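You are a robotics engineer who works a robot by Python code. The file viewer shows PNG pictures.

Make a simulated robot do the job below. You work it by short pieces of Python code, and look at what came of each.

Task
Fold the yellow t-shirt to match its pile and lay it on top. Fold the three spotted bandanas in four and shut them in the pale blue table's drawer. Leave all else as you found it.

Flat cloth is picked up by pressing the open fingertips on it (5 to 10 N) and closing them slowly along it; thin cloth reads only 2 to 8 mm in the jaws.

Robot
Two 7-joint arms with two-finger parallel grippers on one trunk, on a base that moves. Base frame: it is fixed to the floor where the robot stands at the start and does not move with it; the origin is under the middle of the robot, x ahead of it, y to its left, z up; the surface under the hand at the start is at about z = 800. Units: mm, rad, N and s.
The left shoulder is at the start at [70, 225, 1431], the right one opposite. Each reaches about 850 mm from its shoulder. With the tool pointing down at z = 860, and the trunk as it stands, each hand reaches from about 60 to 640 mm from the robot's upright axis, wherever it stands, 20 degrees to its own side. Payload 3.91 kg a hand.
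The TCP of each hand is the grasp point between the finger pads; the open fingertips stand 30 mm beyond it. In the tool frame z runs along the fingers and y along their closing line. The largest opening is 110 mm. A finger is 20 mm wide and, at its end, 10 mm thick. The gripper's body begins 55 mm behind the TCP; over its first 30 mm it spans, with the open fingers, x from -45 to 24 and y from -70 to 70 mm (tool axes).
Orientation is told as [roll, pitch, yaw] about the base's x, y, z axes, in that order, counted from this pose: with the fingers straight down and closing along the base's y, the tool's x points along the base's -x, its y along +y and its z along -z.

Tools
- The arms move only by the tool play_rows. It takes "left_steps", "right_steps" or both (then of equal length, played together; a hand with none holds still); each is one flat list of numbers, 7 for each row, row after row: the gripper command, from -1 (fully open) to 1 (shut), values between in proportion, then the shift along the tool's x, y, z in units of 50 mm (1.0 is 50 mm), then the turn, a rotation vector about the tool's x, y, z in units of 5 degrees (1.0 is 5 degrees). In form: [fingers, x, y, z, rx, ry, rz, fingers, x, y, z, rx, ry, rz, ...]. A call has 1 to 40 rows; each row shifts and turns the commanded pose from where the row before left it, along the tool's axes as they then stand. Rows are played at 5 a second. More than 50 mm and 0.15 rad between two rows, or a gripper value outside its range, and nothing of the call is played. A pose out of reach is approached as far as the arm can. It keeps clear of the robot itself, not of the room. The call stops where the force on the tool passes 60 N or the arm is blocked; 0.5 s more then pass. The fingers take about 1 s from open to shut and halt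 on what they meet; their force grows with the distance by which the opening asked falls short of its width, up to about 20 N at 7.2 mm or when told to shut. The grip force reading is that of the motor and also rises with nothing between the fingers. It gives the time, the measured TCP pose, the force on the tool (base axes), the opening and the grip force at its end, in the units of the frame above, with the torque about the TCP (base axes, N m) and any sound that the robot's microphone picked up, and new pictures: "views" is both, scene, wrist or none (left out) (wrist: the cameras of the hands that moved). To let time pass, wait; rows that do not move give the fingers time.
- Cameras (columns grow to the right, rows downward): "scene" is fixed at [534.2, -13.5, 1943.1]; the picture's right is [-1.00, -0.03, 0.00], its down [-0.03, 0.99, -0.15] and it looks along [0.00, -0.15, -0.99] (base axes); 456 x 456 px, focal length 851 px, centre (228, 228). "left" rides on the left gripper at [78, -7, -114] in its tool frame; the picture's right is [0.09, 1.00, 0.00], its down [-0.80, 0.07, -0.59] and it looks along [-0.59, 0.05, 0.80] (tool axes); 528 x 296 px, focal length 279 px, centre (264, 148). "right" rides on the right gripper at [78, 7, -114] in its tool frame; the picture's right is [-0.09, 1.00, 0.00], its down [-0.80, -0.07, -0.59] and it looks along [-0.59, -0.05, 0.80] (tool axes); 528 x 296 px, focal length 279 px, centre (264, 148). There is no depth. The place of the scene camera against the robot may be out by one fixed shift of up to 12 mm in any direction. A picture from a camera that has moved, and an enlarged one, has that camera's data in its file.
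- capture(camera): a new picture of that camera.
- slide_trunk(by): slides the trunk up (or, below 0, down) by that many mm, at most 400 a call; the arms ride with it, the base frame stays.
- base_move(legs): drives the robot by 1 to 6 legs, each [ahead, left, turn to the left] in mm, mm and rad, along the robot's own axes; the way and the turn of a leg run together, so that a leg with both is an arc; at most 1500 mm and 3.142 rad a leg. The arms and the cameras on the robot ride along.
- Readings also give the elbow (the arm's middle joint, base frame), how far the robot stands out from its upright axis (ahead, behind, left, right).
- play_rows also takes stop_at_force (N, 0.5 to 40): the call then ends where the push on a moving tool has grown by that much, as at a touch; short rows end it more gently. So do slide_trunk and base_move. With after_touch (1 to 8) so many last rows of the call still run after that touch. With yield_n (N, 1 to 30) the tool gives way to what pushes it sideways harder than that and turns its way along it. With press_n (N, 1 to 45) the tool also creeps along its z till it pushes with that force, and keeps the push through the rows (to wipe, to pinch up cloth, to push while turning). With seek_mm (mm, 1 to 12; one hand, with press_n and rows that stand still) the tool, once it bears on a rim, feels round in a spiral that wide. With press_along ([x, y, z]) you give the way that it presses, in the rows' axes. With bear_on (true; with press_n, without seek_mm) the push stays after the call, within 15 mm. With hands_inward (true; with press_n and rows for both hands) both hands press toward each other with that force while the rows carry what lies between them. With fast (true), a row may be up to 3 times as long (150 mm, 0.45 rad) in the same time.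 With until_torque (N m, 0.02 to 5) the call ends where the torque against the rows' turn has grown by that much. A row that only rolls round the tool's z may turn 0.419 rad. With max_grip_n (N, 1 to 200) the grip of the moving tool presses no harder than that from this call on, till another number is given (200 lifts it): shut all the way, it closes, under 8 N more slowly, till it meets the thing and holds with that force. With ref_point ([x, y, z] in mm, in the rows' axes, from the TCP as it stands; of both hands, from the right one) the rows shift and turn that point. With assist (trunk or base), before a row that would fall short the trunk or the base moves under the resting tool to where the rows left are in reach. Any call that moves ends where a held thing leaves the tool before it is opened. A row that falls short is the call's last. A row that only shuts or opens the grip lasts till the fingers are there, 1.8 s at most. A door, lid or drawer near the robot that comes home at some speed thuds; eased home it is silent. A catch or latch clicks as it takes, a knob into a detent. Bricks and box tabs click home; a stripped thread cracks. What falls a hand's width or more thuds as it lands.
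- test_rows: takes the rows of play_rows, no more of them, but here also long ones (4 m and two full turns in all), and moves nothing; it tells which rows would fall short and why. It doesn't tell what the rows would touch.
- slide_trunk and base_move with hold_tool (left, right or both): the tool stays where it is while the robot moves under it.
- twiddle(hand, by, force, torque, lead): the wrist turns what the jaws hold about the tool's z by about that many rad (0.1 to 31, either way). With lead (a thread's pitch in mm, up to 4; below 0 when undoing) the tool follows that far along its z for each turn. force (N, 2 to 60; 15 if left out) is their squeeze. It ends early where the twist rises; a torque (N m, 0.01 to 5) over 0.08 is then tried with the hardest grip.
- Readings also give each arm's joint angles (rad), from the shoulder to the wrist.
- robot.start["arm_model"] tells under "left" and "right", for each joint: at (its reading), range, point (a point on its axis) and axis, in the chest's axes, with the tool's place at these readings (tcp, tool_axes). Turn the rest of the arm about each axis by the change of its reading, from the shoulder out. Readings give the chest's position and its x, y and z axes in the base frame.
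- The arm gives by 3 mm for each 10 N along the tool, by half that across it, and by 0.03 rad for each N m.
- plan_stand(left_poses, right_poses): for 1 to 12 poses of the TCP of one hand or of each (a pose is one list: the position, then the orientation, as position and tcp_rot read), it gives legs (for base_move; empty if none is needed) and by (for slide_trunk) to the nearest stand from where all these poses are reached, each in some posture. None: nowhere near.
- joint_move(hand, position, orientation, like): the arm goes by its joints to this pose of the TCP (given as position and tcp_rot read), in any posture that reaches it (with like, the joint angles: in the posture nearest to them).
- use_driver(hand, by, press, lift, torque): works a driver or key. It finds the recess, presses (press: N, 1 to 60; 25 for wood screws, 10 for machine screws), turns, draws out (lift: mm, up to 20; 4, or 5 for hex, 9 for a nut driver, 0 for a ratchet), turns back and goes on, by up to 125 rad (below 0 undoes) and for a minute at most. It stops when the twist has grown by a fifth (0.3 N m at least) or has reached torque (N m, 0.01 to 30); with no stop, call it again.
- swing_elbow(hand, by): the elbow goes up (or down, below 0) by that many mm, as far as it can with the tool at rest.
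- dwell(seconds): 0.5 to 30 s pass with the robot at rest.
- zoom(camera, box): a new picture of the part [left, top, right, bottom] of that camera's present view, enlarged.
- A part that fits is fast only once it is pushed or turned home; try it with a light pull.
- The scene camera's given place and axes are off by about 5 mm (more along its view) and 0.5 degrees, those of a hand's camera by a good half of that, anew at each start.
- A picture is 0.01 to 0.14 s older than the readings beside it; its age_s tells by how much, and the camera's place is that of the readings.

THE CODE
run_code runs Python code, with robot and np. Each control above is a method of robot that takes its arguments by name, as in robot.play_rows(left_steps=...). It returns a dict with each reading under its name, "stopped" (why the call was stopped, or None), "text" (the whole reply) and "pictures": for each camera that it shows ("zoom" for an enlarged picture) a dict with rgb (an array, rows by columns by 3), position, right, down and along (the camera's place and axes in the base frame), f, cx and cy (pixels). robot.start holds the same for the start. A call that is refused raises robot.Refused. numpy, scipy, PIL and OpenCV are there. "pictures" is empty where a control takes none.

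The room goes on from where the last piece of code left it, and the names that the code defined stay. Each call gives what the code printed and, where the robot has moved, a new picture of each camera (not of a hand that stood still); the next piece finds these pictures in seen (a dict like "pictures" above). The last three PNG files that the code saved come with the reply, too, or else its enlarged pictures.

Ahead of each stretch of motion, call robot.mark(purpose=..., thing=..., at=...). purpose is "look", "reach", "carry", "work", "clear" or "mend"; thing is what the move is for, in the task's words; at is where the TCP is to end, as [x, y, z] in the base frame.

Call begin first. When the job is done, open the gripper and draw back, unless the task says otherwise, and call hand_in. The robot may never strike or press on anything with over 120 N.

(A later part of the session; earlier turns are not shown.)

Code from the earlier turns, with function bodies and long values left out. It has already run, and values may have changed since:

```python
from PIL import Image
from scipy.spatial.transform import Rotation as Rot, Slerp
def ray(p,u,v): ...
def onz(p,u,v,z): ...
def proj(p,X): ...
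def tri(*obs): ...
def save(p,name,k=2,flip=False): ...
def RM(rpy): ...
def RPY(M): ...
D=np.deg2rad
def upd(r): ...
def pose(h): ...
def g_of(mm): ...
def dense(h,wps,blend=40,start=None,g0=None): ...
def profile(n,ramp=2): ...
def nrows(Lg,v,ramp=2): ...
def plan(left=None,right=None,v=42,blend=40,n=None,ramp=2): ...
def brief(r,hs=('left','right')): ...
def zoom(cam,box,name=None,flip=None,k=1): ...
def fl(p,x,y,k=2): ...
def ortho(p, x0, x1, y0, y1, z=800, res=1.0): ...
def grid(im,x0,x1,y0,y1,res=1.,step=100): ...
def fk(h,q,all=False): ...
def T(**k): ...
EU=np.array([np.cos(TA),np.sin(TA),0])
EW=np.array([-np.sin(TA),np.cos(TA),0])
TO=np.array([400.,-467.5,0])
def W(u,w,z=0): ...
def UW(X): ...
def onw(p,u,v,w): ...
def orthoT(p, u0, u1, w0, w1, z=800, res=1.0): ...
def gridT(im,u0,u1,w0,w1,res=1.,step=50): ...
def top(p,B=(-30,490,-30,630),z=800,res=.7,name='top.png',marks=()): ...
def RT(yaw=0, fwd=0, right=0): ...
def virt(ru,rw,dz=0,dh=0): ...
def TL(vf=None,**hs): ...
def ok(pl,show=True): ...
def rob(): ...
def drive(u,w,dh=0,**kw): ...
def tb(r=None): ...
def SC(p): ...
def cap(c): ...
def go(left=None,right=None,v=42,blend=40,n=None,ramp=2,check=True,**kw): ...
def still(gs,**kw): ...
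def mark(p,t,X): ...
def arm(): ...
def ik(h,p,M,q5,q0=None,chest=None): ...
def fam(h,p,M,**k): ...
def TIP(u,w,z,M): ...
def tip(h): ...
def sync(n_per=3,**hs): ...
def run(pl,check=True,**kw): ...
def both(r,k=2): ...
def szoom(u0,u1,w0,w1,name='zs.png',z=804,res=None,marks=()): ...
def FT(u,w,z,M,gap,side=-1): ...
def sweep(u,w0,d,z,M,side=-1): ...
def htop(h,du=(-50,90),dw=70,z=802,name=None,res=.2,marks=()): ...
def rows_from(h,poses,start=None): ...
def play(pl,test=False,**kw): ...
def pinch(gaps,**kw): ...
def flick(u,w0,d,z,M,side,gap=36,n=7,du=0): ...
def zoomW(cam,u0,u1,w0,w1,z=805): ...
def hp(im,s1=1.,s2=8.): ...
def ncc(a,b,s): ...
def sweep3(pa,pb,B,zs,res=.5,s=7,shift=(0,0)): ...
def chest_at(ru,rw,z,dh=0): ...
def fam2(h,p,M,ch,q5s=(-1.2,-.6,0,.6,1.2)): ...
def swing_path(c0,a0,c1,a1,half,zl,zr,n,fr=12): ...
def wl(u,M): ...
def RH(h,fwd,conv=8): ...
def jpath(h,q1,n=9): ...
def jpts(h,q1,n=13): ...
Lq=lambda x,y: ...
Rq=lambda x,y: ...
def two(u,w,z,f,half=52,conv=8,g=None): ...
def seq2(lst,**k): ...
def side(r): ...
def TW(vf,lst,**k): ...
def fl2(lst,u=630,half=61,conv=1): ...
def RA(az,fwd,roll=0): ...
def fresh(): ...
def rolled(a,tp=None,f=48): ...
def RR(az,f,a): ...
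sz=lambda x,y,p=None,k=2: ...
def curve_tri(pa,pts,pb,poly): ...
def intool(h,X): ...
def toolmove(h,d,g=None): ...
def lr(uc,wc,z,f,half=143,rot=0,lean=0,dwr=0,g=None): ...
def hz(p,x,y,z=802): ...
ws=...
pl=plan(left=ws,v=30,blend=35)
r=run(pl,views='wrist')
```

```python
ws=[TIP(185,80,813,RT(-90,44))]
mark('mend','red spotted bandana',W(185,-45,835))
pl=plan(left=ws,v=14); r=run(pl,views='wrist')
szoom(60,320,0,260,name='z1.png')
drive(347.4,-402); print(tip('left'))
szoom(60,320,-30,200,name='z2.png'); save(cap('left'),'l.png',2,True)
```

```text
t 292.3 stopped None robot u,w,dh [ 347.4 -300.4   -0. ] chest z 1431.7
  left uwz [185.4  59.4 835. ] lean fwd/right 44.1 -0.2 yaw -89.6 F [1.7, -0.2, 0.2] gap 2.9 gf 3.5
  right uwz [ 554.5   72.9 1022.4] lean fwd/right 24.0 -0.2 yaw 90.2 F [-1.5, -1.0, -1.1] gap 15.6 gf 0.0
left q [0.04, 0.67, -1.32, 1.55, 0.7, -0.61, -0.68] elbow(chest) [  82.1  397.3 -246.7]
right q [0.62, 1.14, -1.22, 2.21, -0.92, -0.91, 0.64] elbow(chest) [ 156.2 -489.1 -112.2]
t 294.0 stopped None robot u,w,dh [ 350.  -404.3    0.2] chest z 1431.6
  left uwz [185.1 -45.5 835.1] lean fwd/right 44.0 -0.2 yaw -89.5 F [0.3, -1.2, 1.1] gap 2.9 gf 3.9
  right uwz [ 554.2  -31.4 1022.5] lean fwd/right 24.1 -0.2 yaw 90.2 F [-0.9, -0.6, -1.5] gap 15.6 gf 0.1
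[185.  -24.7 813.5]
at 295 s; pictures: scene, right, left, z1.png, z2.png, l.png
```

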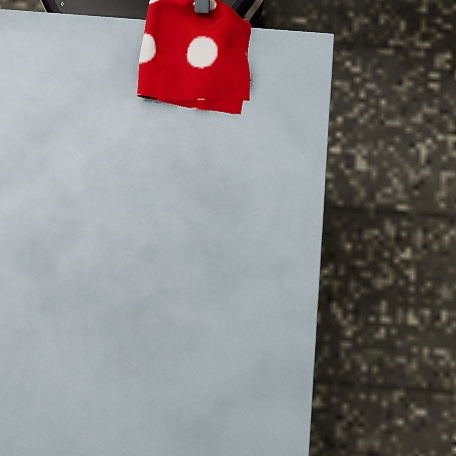

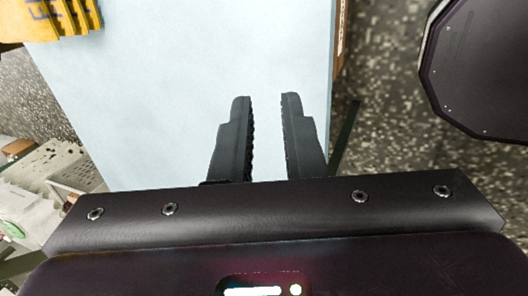

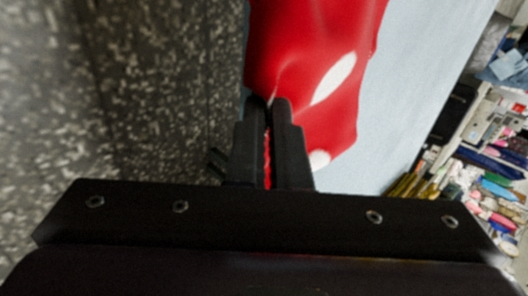

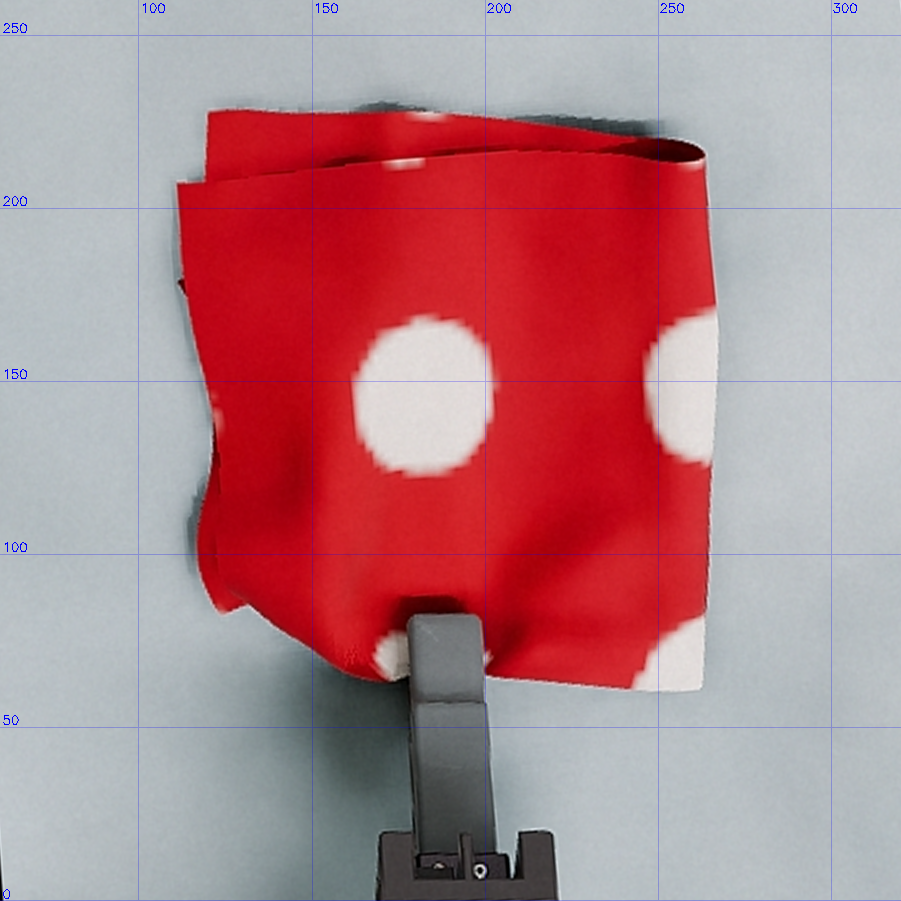

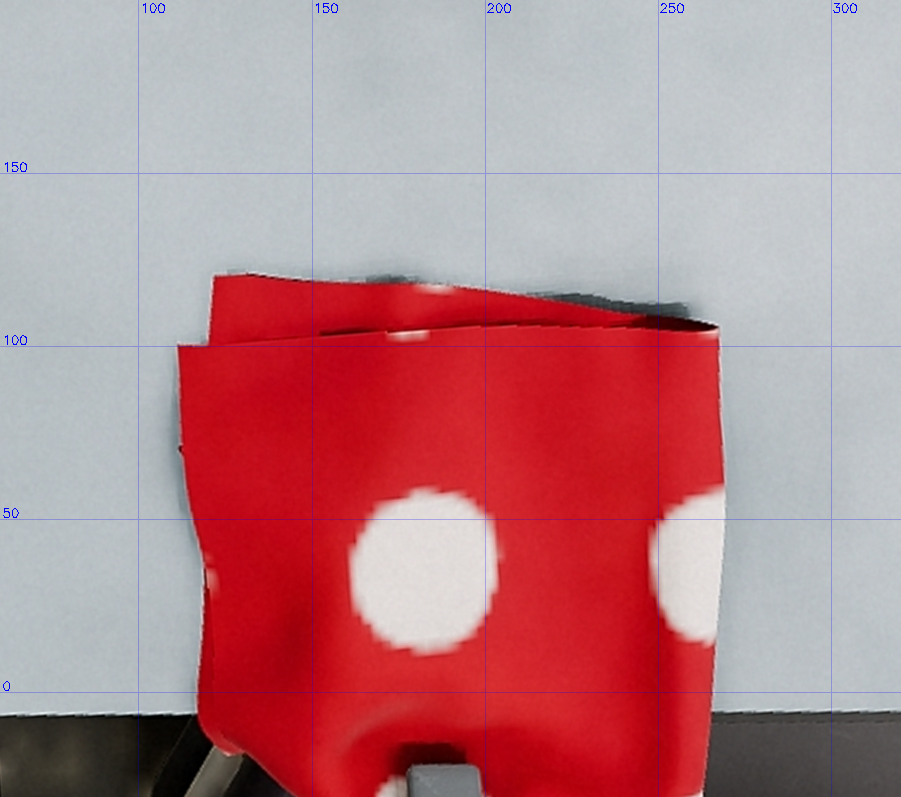

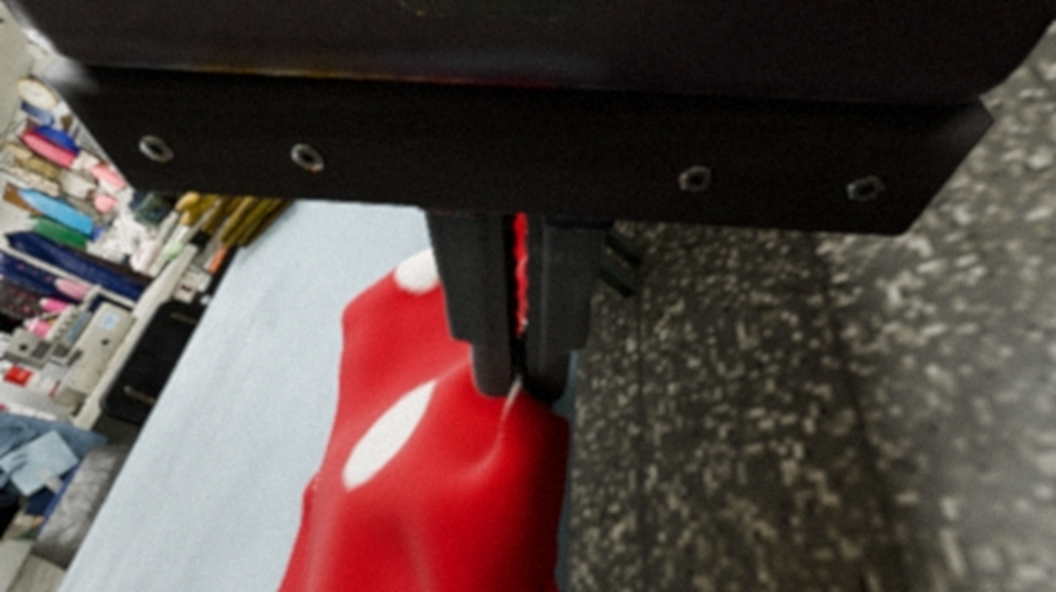

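```python
vf=virt(220,-470,dz=-80)
p,M=pose('left')
TL(vf,left=[(p,M)])
for f,c in ((70,30),(80,30),(65,35)):
    MR=RH('right',f,c); print(f,c,np.round(UW(TO+MR[:,2])-UW(TO),2),np.round(UW(TO+MR[:,1])-UW(TO),2))
    fam2('right',TIP(255,-22,803,MR)[0],MR,chest_at(220,-470,1351))
    ML=RH('left',f,c-10); fam2('left',TIP(125,-22,803,ML)[0],ML,chest_at(220,-470,1351))
fam2('left',p,M,chest_at(220,-470,1351))
```

```text
every row is in reach
70 30 [-0.5  0.8 -0.3] [ 0.  -0.3 -0.9]
   q5 -1.2: q1 0.08 q2 -0.72 q4 1.22 q6 -0.56 q7 -2.53 X | q5 -0.6: q1 -0.37 q2 -0.17 q4 1.37 q6 0.10 q7 -1.84 | q5 0.0: q1 -0.28 q2 0.27 q4 1.42 q6 0.23 q7 -1.30 | q5 0.6: q1 0.11 q2 0.55 q4 1.37 q6 0.10 q7 -0.76 | q5 1.2: q1 0.83 q2 0.32 q4 1.22 q6 -0.56 q7 -0.06 X
   q5 -1.2: q1 0.14 q2 -0.76 q4 1.31 q6 -0.51 q7 -2.56 X | q5 -0.6: q1 -0.42 q2 -0.28 q4 1.44 q6 0.07 q7 -1.93 | q5 0.0: q1 -0.40 q2 0.19 q4 1.49 q6 0.20 q7 -1.41 | q5 0.6: q1 -0.08 q2 0.55 q4 1.44 q6 0.07 q7 -0.89 | q5 1.2: q1 0.70 q2 0.49 q4 1.31 q6 -0.51 q7 -0.26
80 30 [-0.5  0.8 -0.1] [ 0.  -0.2 -1. ]
   q5 -1.2: q1 -0.08 q2 -0.51 q4 1.04 q6 -0.16 q7 -2.50 X | q5 -0.6: q1 -0.31 q2 -0.10 q4 1.22 q6 0.36 q7 -1.92 | q5 0.0: q1 -0.26 q2 0.21 q4 1.27 q6 0.47 q7 -1.42 | q5 0.6: q1 -0.00 q2 0.42 q4 1.22 q6 0.36 q7 -0.92 | q5 1.2: q1 0.50 q2 0.38 q4 1.04 q6 -0.16 q7 -0.34
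   q5 -1.2: q1 -0.07 q2 -0.56 q4 1.12 q6 -0.12 q7 -2.51 X | q5 -0.6: q1 -0.38 q2 -0.18 q4 1.29 q6 0.36 q7 -1.97 | q5 0.0: q1 -0.37 q2 0.15 q4 1.34 q6 0.46 q7 -1.49 | q5 0.6: q1 -0.16 q2 0.41 q4 1.29 q6 0.36 q7 -1.01 | q5 1.2: q1 0.36 q2 0.48 q4 1.12 q6 -0.12 q7 -0.48
65 35 [-0.6  0.7 -0.3] [ 0.  -0.4 -0.9]
   q5 -1.2: q1 0.10 q2 -0.71 q4 1.26 q6 -0.69 q7 -2.42 X | q5 -0.6: q1 -0.34 q2 -0.05 q4 1.40 q6 0.03 q7 -1.65 | q5 0.0: q1 -0.19 q2 0.41 q4 1.45 q6 0.17 q7 -1.09 | q5 0.6: q1 0.31 q2 0.63 q4 1.40 q6 0.03 q7 -0.53 | q5 1.2: q1 1.01 q2 0.19 q4 1.26 q6 -0.69 q7 0.24 X
   q5 -1.2: q1 0.19 q2 -0.76 q4 1.36 q6 -0.68 q7 -2.48 X | q5 -0.6: q1 -0.41 q2 -0.17 q4 1.49 q6 -0.03 q7 -1.76 | q5 0.0: q1 -0.35 q2 0.35 q4 1.53 q6 0.11 q7 -1.22 | q5 0.6: q1 0.11 q2 0.69 q4 1.49 q6 -0.03 q7 -0.67 | q5 1.2: q1 0.96 q2 0.37 q4 1.36 q6 -0.68 q7 0.05 X
   q5 -1.2: q1 1.25 q2 -0.19 q4 1.49 q6 -1.02 q7 2.07 X | q5 -0.6: q1 1.24 q2 0.13 q4 1.61 q6 -1.12 q7 1.35 | q5 0.0: q1 0.98 q2 0.39 q4 1.64 q6 -1.21 q7 0.50 | q5 0.6: q1 0.60 q2 0.46 q4 1.61 q6 -1.12 q7 -0.36 | q5 1.2: q1 0.32 q2 0.28 q4 1.49 q6 -1.02 q7 -1.07 X
at 295 s; pictures: scene
```

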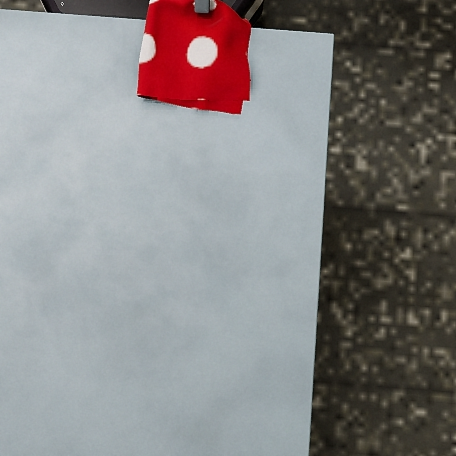

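```python
mark('mend','red spotted bandana',W(275,-75,825))
drive(240,-470,hold_tool='left'); arm()
upd(robot.slide_trunk(by=-80,hold_tool='left')); tb(); arm(); print(tip('left'))
MR=RH('right',74,33)
P=TIP(252,-24,801,MR)[0]
ws=[TIP(370,-90,870,RH('right',50,15))+(g_of(50),),(P-65*MR[:,2],MR,g_of(56))]
pl=plan(right=ws,v=38); r=run(pl,views='wrist'); both(r); szoom(60,320,-30,200,name='z2.png')
```

```text
t 298.0 stopped None robot u,w,dh [ 235.  -473.2    0.2] chest z 1431.7
  left uwz [184.7 -45.5 834.6] lean fwd/right 44.0 -0.2 yaw -89.6 F [0.2, -1.3, 0.6] gap 2.9 gf 3.3
  right uwz [ 444.3  -96.9 1022.2] lean fwd/right 24.0 -0.3 yaw 90.2 F [-0.5, 0.5, -2.6] gap 15.6 gf 0.1
left q [0.18, 0.33, -1.3, 1.31, 0.66, -0.71, -0.76] elbow(chest) [ 122.6  305.7 -284.8]
right q [0.62, 1.14, -1.22, 2.22, -0.92, -0.91, 0.64] elbow(chest) [ 155.  -487.5 -111.7]
t 299.8 stopped None robot u,w,dh [ 235.1 -473.2    0.2] chest z 1352.1
  left uwz [184.  -45.5 835.6] lean fwd/right 44.0 -0.2 yaw -89.6 F [0.3, -1.8, 0.6] gap 2.9 gf 4.0
  right uwz [443.9 -97.2 943.1] lean fwd/right 24.1 -0.2 yaw 90.2 F [-2.0, 0.7, -1.5] gap 15.6 gf 0.1
left q [0.2, 0.45, -1.31, 1.63, 0.78, -0.9, -0.91] elbow(chest) [ 127.1  338.4 -272.1]
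right q [0.62, 1.14, -1.22, 2.22, -0.92, -0.91, 0.65] elbow(chest) [ 155.1 -488.  -111.3]
[184.  -24.7 814. ]
t 302.6 stopped None robot u,w,dh [ 235.1 -473.2    0.2] chest z 1352.0
  left uwz [184.  -45.9 834.9] lean fwd/right 44.0 -0.2 yaw -89.6 F [0.3, -1.9, 0.7] gap 2.9 gf 3.9
  right uwz [ 303.1 -100.7  821.8] lean fwd/right 73.9 -66.8 yaw 121.8 F [-1.6, 0.3, 0.4] gap 55.4 gf 0.1
left q [0.2, 0.45, -1.31, 1.63, 0.77, -0.9, -0.9] elbow(chest) [ 126.4  337.8 -271.9]
right q [0.29, 0.63, -1.75, 1.4, 0.97, 0.05, -0.61] elbow(chest) [ 136.8 -385.5 -243.5]
at 303 s; pictures: scene, right, r.png, z2.png
```

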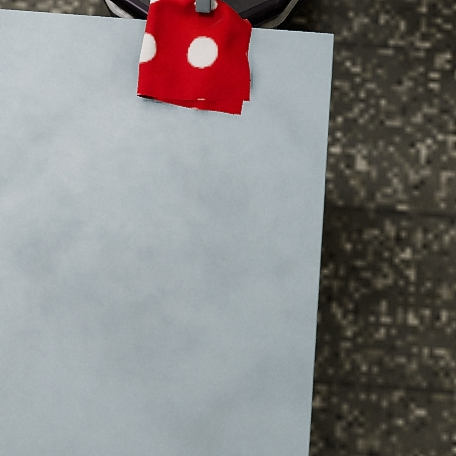

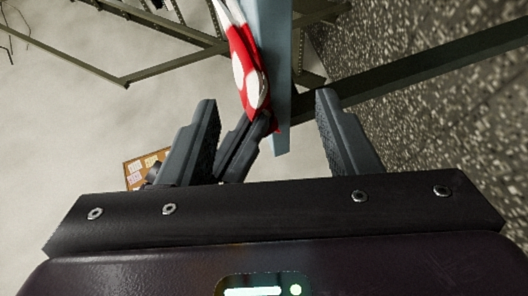

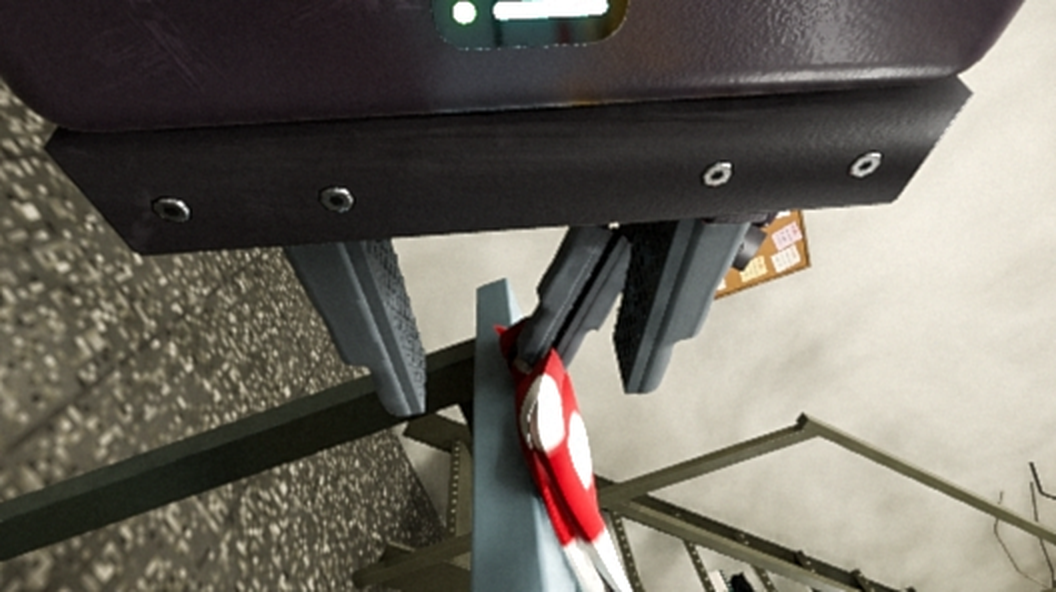

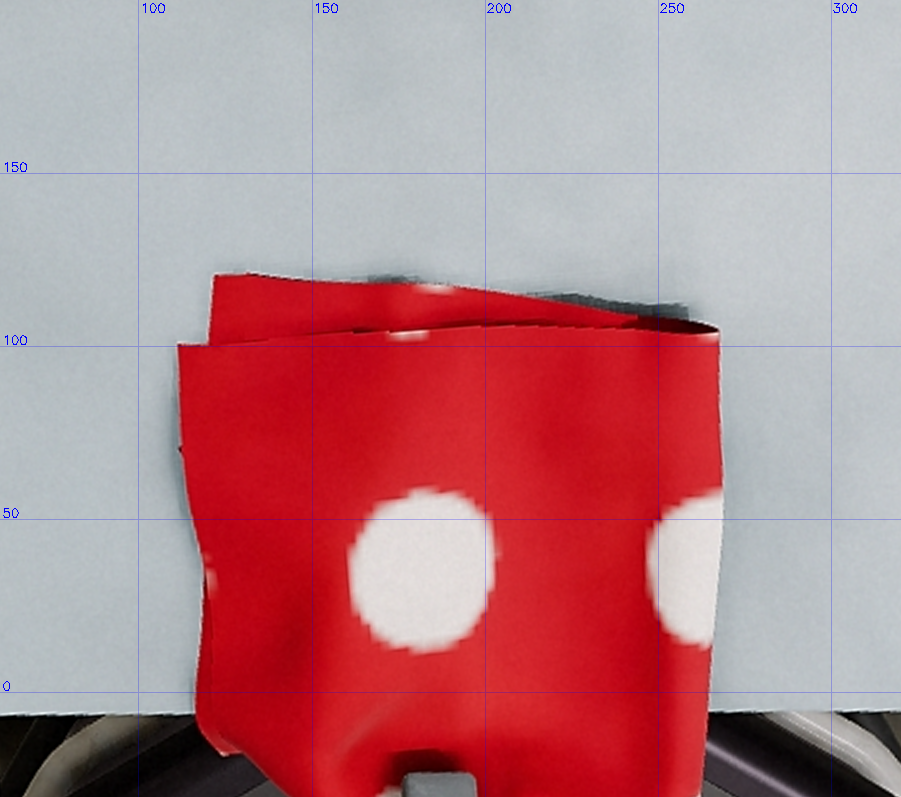

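```python
z=zoom('right',[190,0,330,160]); im=Image.fromarray(z['rgb']).resize((1056,592),Image.LANCZOS).rotate(-90,expand=True); im.save('z1.png'); print(z['rgb'].shape)
z=zoom('right',[200,60,320,150]); im=Image.fromarray(z['rgb']).resize((1056,592),Image.LANCZOS).rotate(-90,expand=True); im.save('z2.png')
pr=cap('right')
for w in (-40,-46,-52): print(onw(*fl(pr,545,450),w), onw(*fl(pr,497,328),w+25))
```

```text
(296, 528, 3)
[274.4 -40.  810.1] [102.2 -15.  787.8]
[282.6 -46.  811.2] [116.5 -21.  789.7]
[290.9 -52.  812.3] [130.7 -27.  791.5]
at 303 s; pictures: z1.png, z2.png
```

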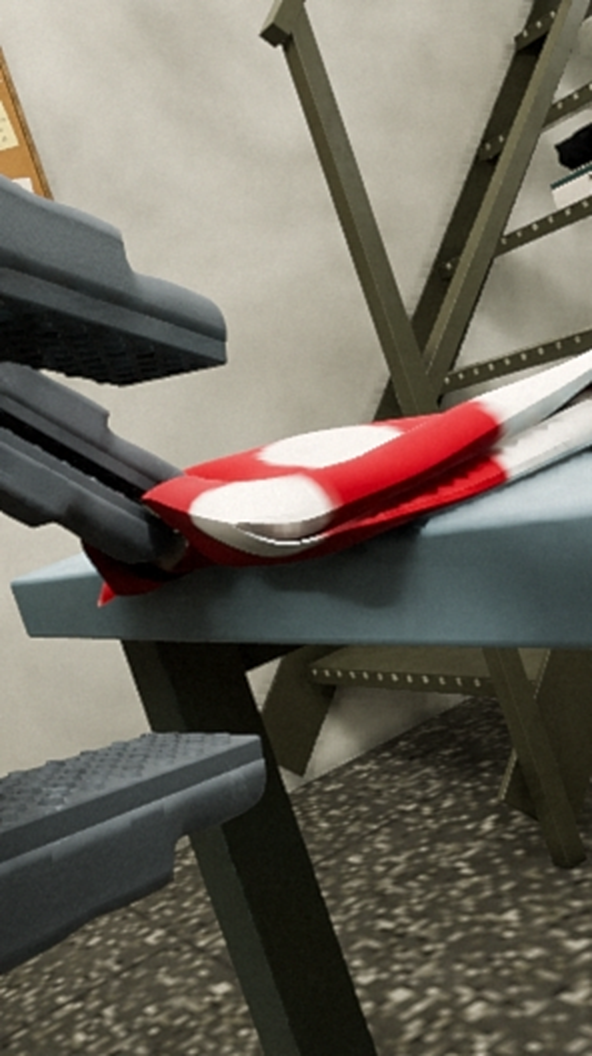

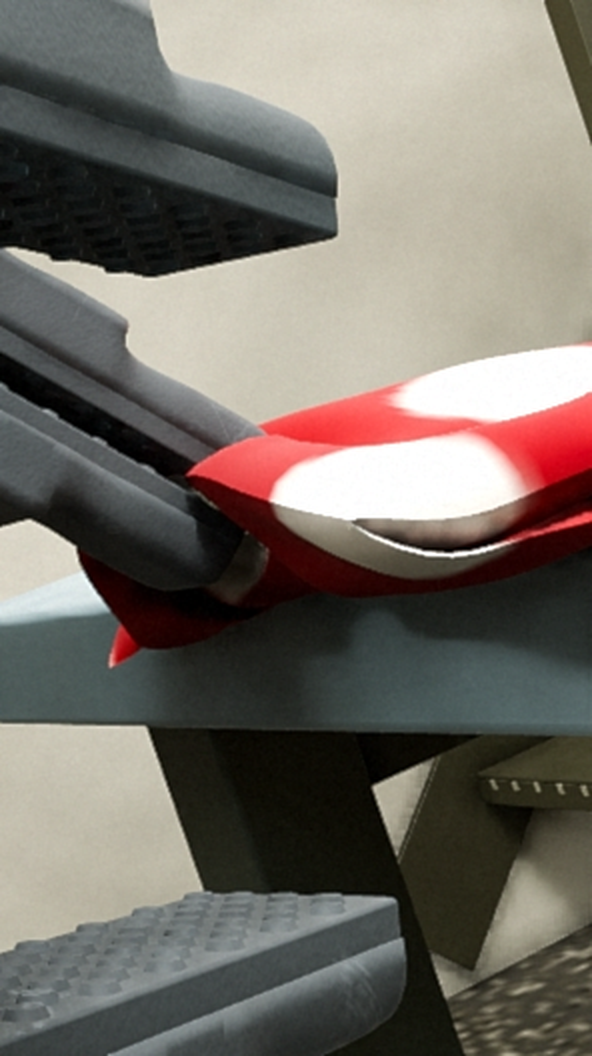

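```python
P=TIP(247,-26,806,MR)[0]
mark('mend','red spotted bandana',P)
pl=plan(right=[(P,MR,g_of(40))],v=22); pl['right']+=[(P,MR,g_of(20)),(P,MR,1),(P,MR,1),(P,MR,1),(P,MR,1),(P,MR,1)]
r=run(pl,views='wrist')
ML=RH('left',74,25); PL=TIP(125,-24,803,ML)[0]
p,M=pose('left')
mark('mend','red spotted bandana',PL-70*ML[:,2])
pl={'left':[(p,M,g_of(22))]*4}; 
f=plan(left=[(p-28*M[:,2]-10*EW,M,g_of(22)),(PL-70*ML[:,2],ML,g_of(60))],v=30); pl['left']+=[(a,b,max(-1,min(g,g_of(22)))) for a,b,g in f['left']]
r=run(pl,views='wrist')
z=zoom('left',[190,0,340,160]); Image.fromarray(z['rgb']).resize((1056,592),Image.LANCZOS).rotate(90,expand=True).save('z1.png')
szoom(60,320,-30,200,name='z2.png'); save(cap('right'),'r.png',2,True)
```

```text
t 305.5 stopped None robot u,w,dh [ 235.1 -473.2    0.2] chest z 1351.5
  left uwz [183.8 -45.8 834.8] lean fwd/right 44.0 -0.2 yaw -89.6 F [0.3, -2.0, 0.7] gap 2.9 gf 4.2
  right uwz [262.9 -50.2 813.3] lean fwd/right 74.2 -67.6 yaw 122.4 F [-2.3, -1.6, 0.4] gap 2.6 gf 20.0
left q [0.2, 0.45, -1.31, 1.63, 0.78, -0.9, -0.91] elbow(chest) [ 126.2  337.6 -272.2]
right q [0.36, 0.49, -1.72, 1.25, 0.88, 0.02, -0.56] elbow(chest) [ 160.8 -348.4 -257. ]
t 310.4 stopped None robot u,w,dh [ 235.1 -473.2    0.2] chest z 1351.5
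  left uwz [  83.1 -111.   828.1] lean fwd/right 74.0 59.4 yaw -114.2 F [2.5, -2.3, -1.5] gap 58.8 gf 0.0
  right uwz [262.3 -50.2 813.4] lean fwd/right 74.2 -67.6 yaw 122.4 F [-2.1, -1.6, 0.5] gap 2.6 gf 19.9
left q [0.08, 0.8, -1.51, 1.5, 0.96, 0.12, -0.65] elbow(chest) [  87.1  426.1 -221.1]
right q [0.36, 0.49, -1.72, 1.25, 0.88, 0.02, -0.56] elbow(chest) [ 161.2 -349.1 -257.3]
at 310 s; pictures: scene, right, left, z1.png, z2.png, r.png
```

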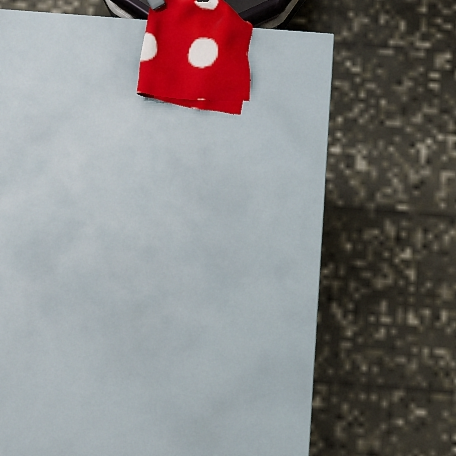

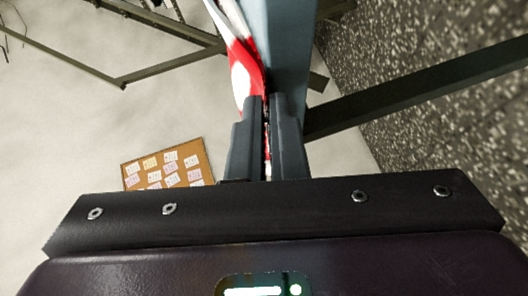

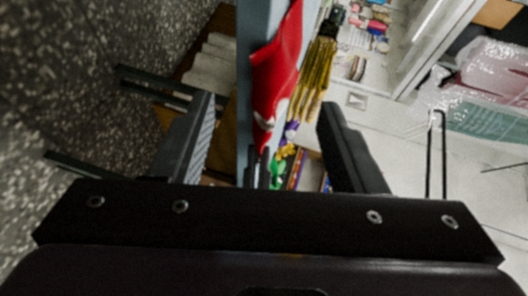

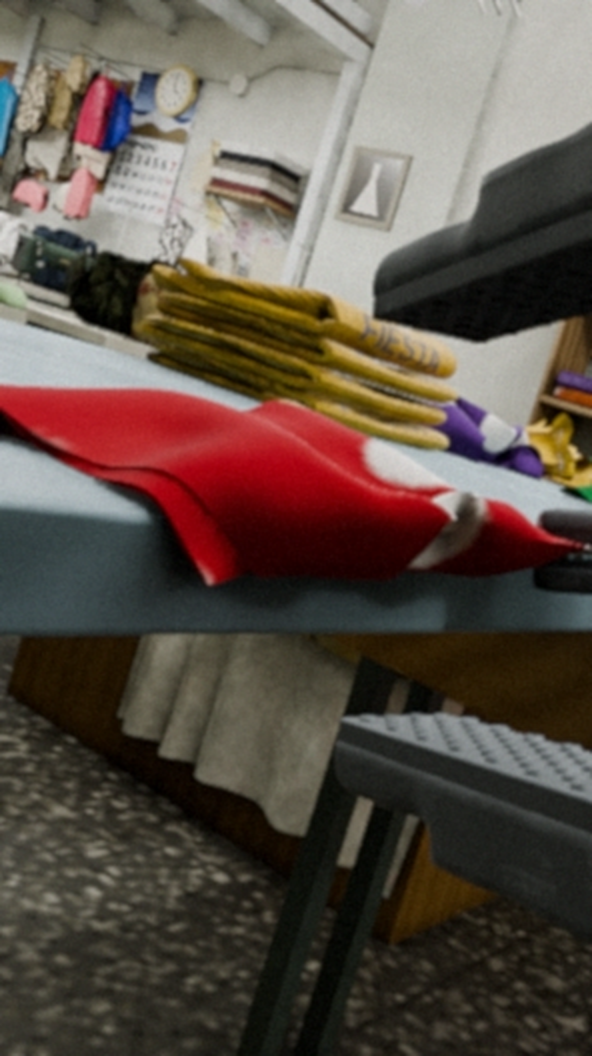

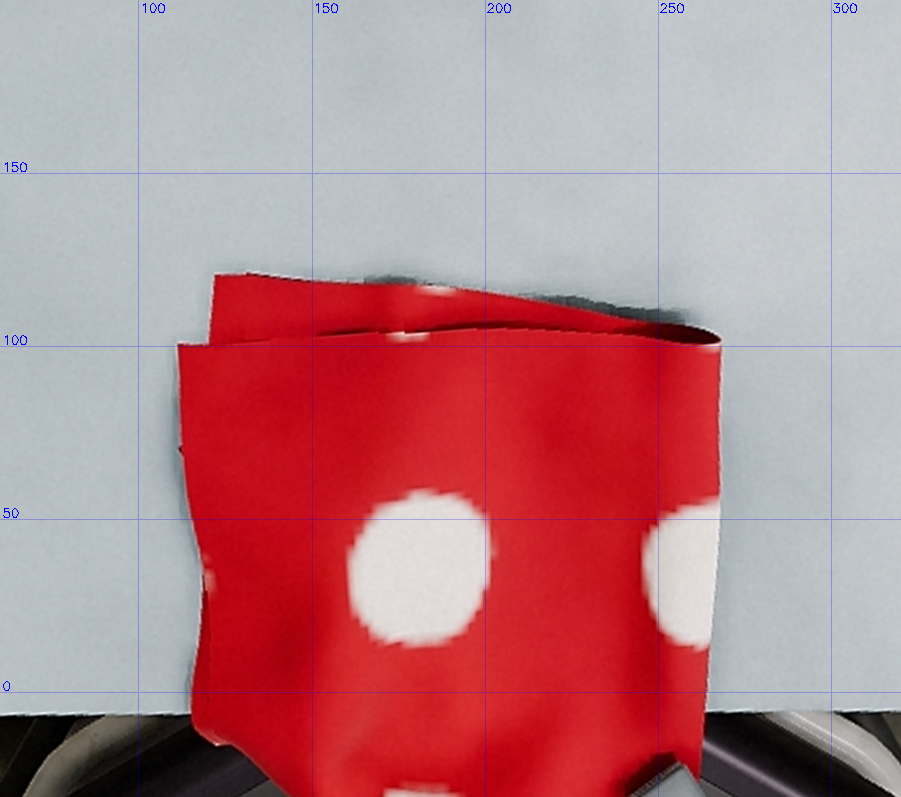

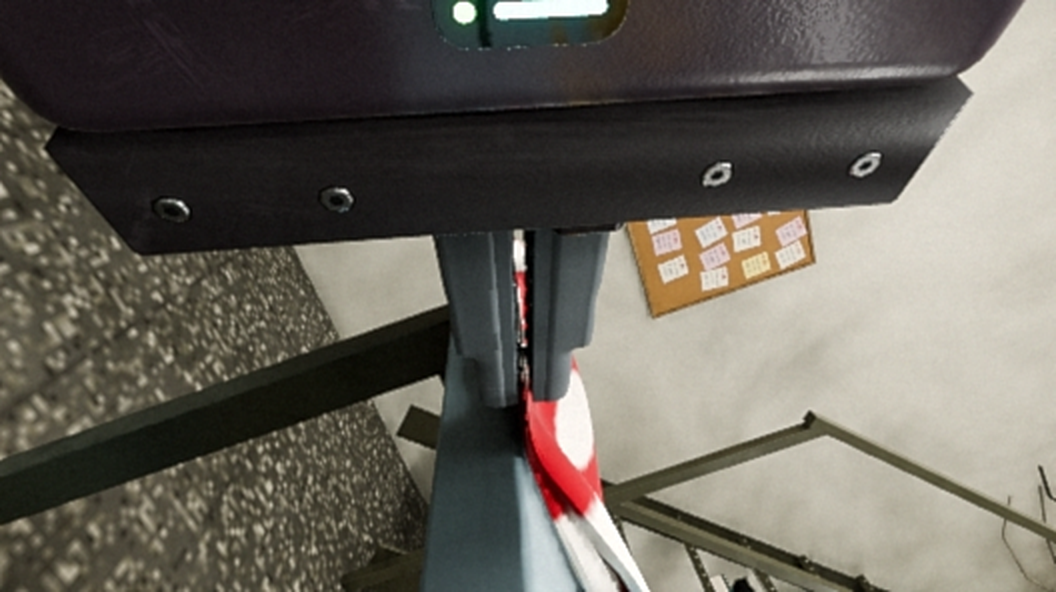

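```python
p,M=pose('right')
mark('mend','red spotted bandana',p+26*EU-26*EW)
pl=plan(right=[(p+26*EU-26*EW+np.array([0,0,3]),Rot.from_rotvec([0,0,D(4)]).as_matrix()@M)],v=12); r=run(pl,views='wrist')
z=zoom('left',[200,20,330,170]); Image.fromarray(z['rgb']).resize((1056,592),Image.LANCZOS).rotate(90,expand=True).save('z1.png')
szoom(80,340,-40,160,name='z2.png')
```

```text
t 311.8 stopped None robot u,w,dh [ 235.1 -473.2    0.2] chest z 1351.5
  left uwz [  83.3 -111.   828.2] lean fwd/right 74.0 59.4 yaw -114.2 F [2.6, -2.3, -1.4] gap 58.8 gf 0.1
  right uwz [288.9 -76.  816.6] lean fwd/right 72.8 -68.6 yaw 126.1 F [-3.8, 1.6, 1.0] gap 2.6 gf 19.5
left q [0.08, 0.8, -1.51, 1.5, 0.96, 0.12, -0.65] elbow(chest) [  87.3  426.3 -221.2]
right q [0.36, 0.6, -1.76, 1.34, 0.88, 0.09, -0.56] elbow(chest) [ 155.8 -379.3 -242.3]
at 312 s; pictures: scene, right, z1.png, z2.png
```

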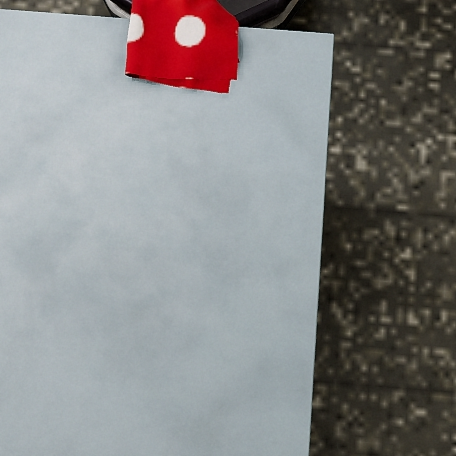

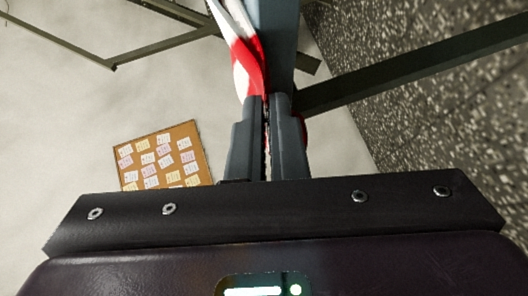

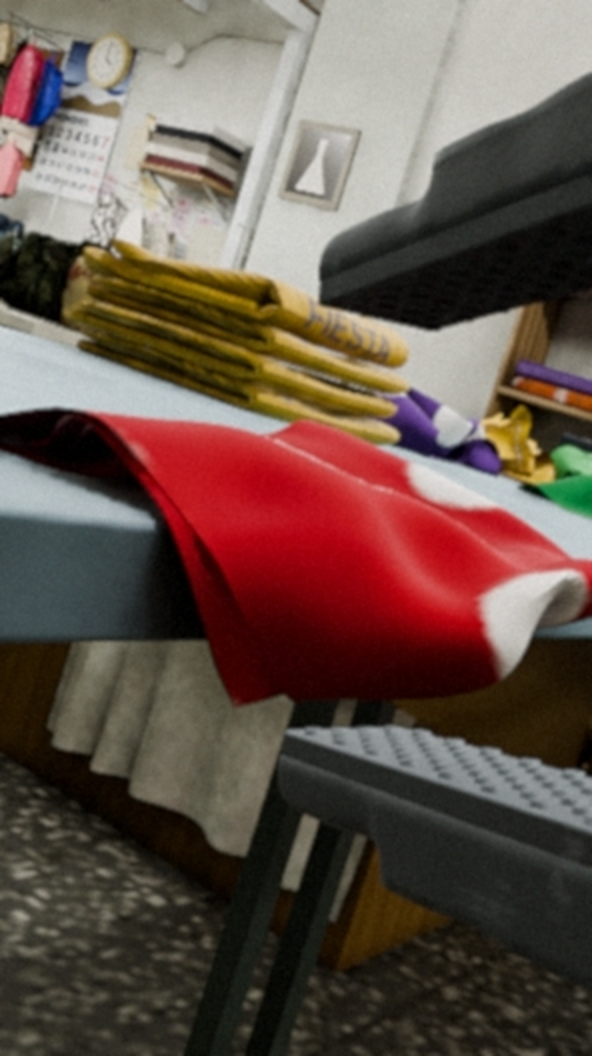

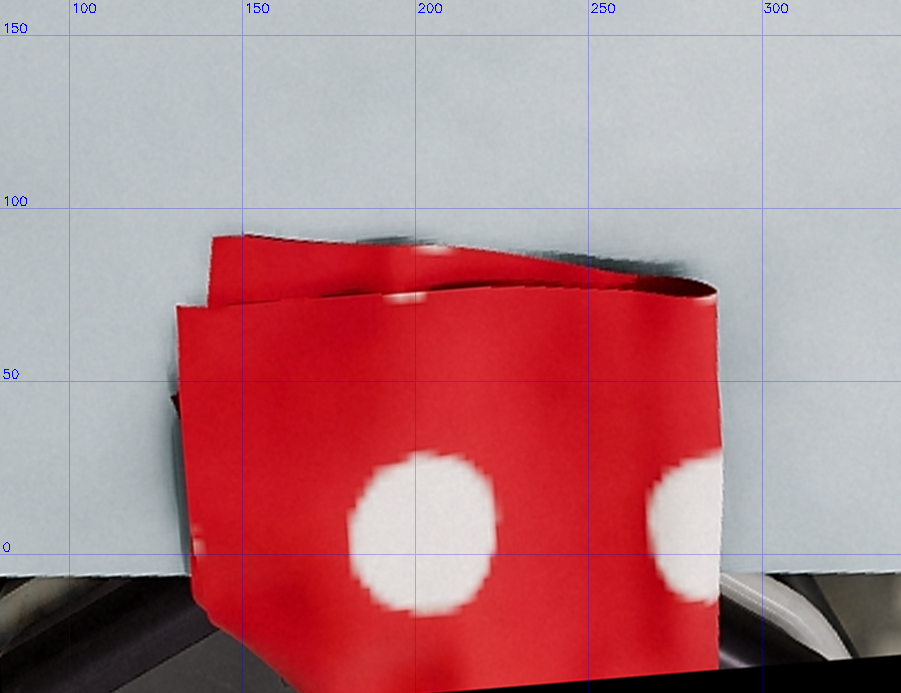

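```python
ws=[TIP(268,-35,850,RH('right',58,22)),TIP(258,0,900,RH('right',36,4)),TIP(255,25,935,RH('right',18,-10))]
mark('mend','red spotted bandana',ws[-1][0]+np.array([0,0,88]))
pl=plan(right=ws,v=34); r=run(pl)
upd(robot.slide_trunk(by=88)); tb(); arm()
p=cap('left'); Image.fromarray(p['rgb']).resize((1056,592),Image.LANCZOS).rotate(90,expand=True).save('z1.png')
save(cap('right'),'r.png',2,True)
```

```text
t 315.4 stopped None robot u,w,dh [ 235.1 -473.2    0.2] chest z 1351.9
  left uwz [  82.8 -111.1  828.1] lean fwd/right 74.0 59.4 yaw -114.2 F [2.5, -2.4, -1.3] gap 58.8 gf 0.0
  right uwz [249.1  14.6 963.2] lean fwd/right 18.3 10.1 yaw 87.0 F [-1.6, -1.5, -3.4] gap 2.6 gf 19.7
left q [0.08, 0.8, -1.51, 1.5, 0.96, 0.12, -0.65] elbow(chest) [  86.6  425.3 -221.2]
right q [0.35, 0.1, -0.77, 1.66, -0.2, -1.72, -0.61] elbow(chest) [ 182.6 -243.8 -276.7]
t 317.1 stopped None robot u,w,dh [ 235.1 -473.2    0.2] chest z 1440.1
  left uwz [  83.2 -110.7  914.9] lean fwd/right 74.0 59.4 yaw -114.2 F [1.9, -2.0, -0.6] gap 58.8 gf 0.0
  right uwz [ 249.5   14.4 1051. ] lean fwd/right 18.4 10.1 yaw 86.9 F [-2.4, 0.4, -2.7] gap 2.6 gf 20.2
left q [0.1, 0.8, -1.53, 1.49, 0.97, 0.12, -0.65] elbow(chest) [  89.3  424.5 -222.4]
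right q [0.34, 0.1, -0.76, 1.66, -0.23, -1.72, -0.58] elbow(chest) [ 181.2 -242.8 -276.9]
at 318 s; pictures: scene, right, left, z1.png, r.png
```

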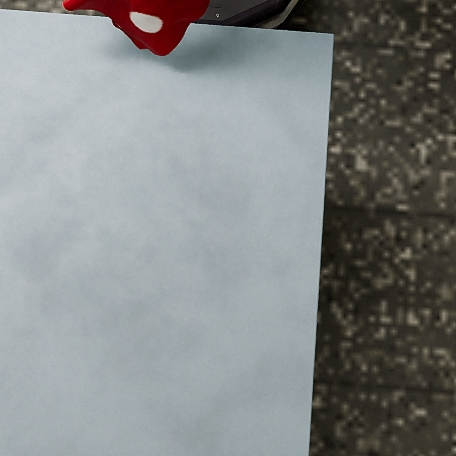

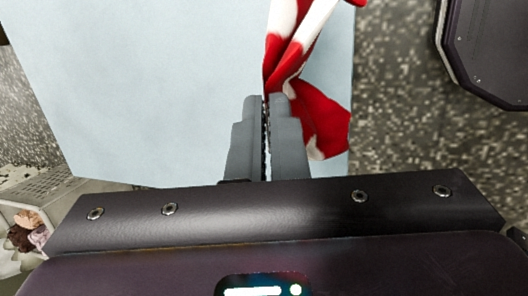

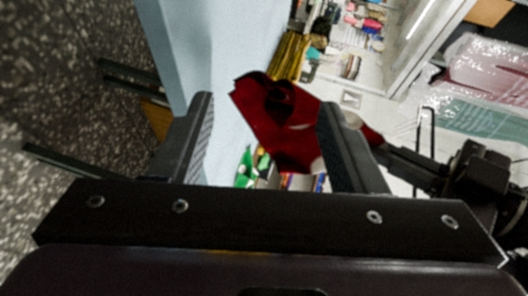

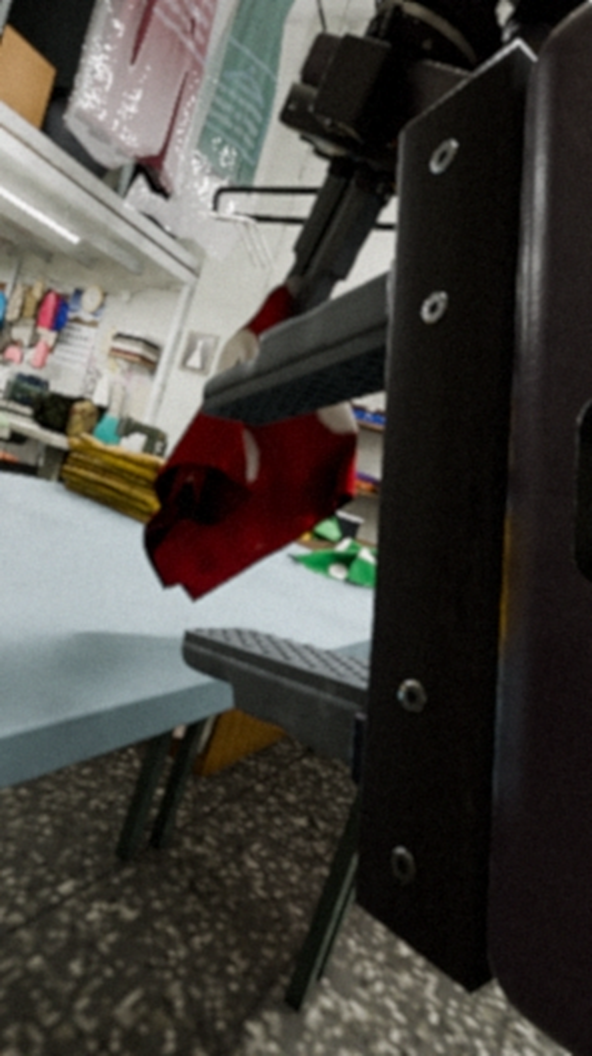

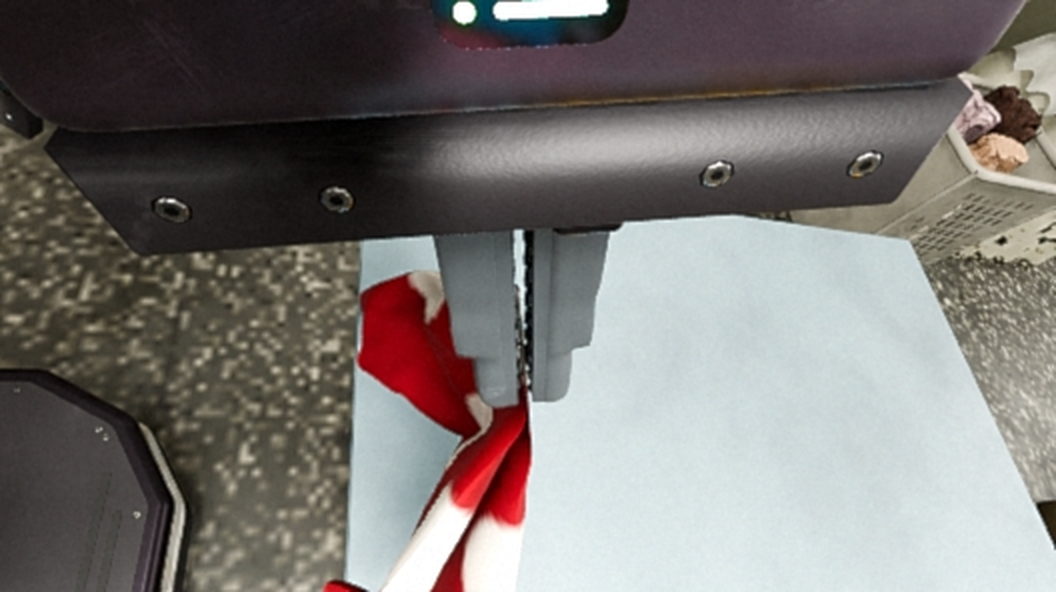

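```python
def lz(box,name,gam=.55,h='left'):
    z=zoom(h,box); a=(255*(z['rgb']/255.)**gam).astype(np.uint8)
    Image.fromarray(a).resize((1056,592),Image.LANCZOS).rotate(90 if h=='left' else -90,expand=True).save(name); return z
lz([200,60,400,185],'z1.png')
z=zoom('right',[230,0,380,170]); Image.fromarray((255*(z['rgb']/255.)**.7).astype(np.uint8)).resize((1056,592),Image.LANCZOS).rotate(180).save('z2.png')
z=zoom('scene',[50,0,220,70]); Image.fromarray((255*(z['rgb']/255.)**.7).astype(np.uint8)).resize((912,912),Image.LANCZOS).save('z3.png')
```

```text
at 319 s; pictures: z1.png, z2.png, z3.png
```

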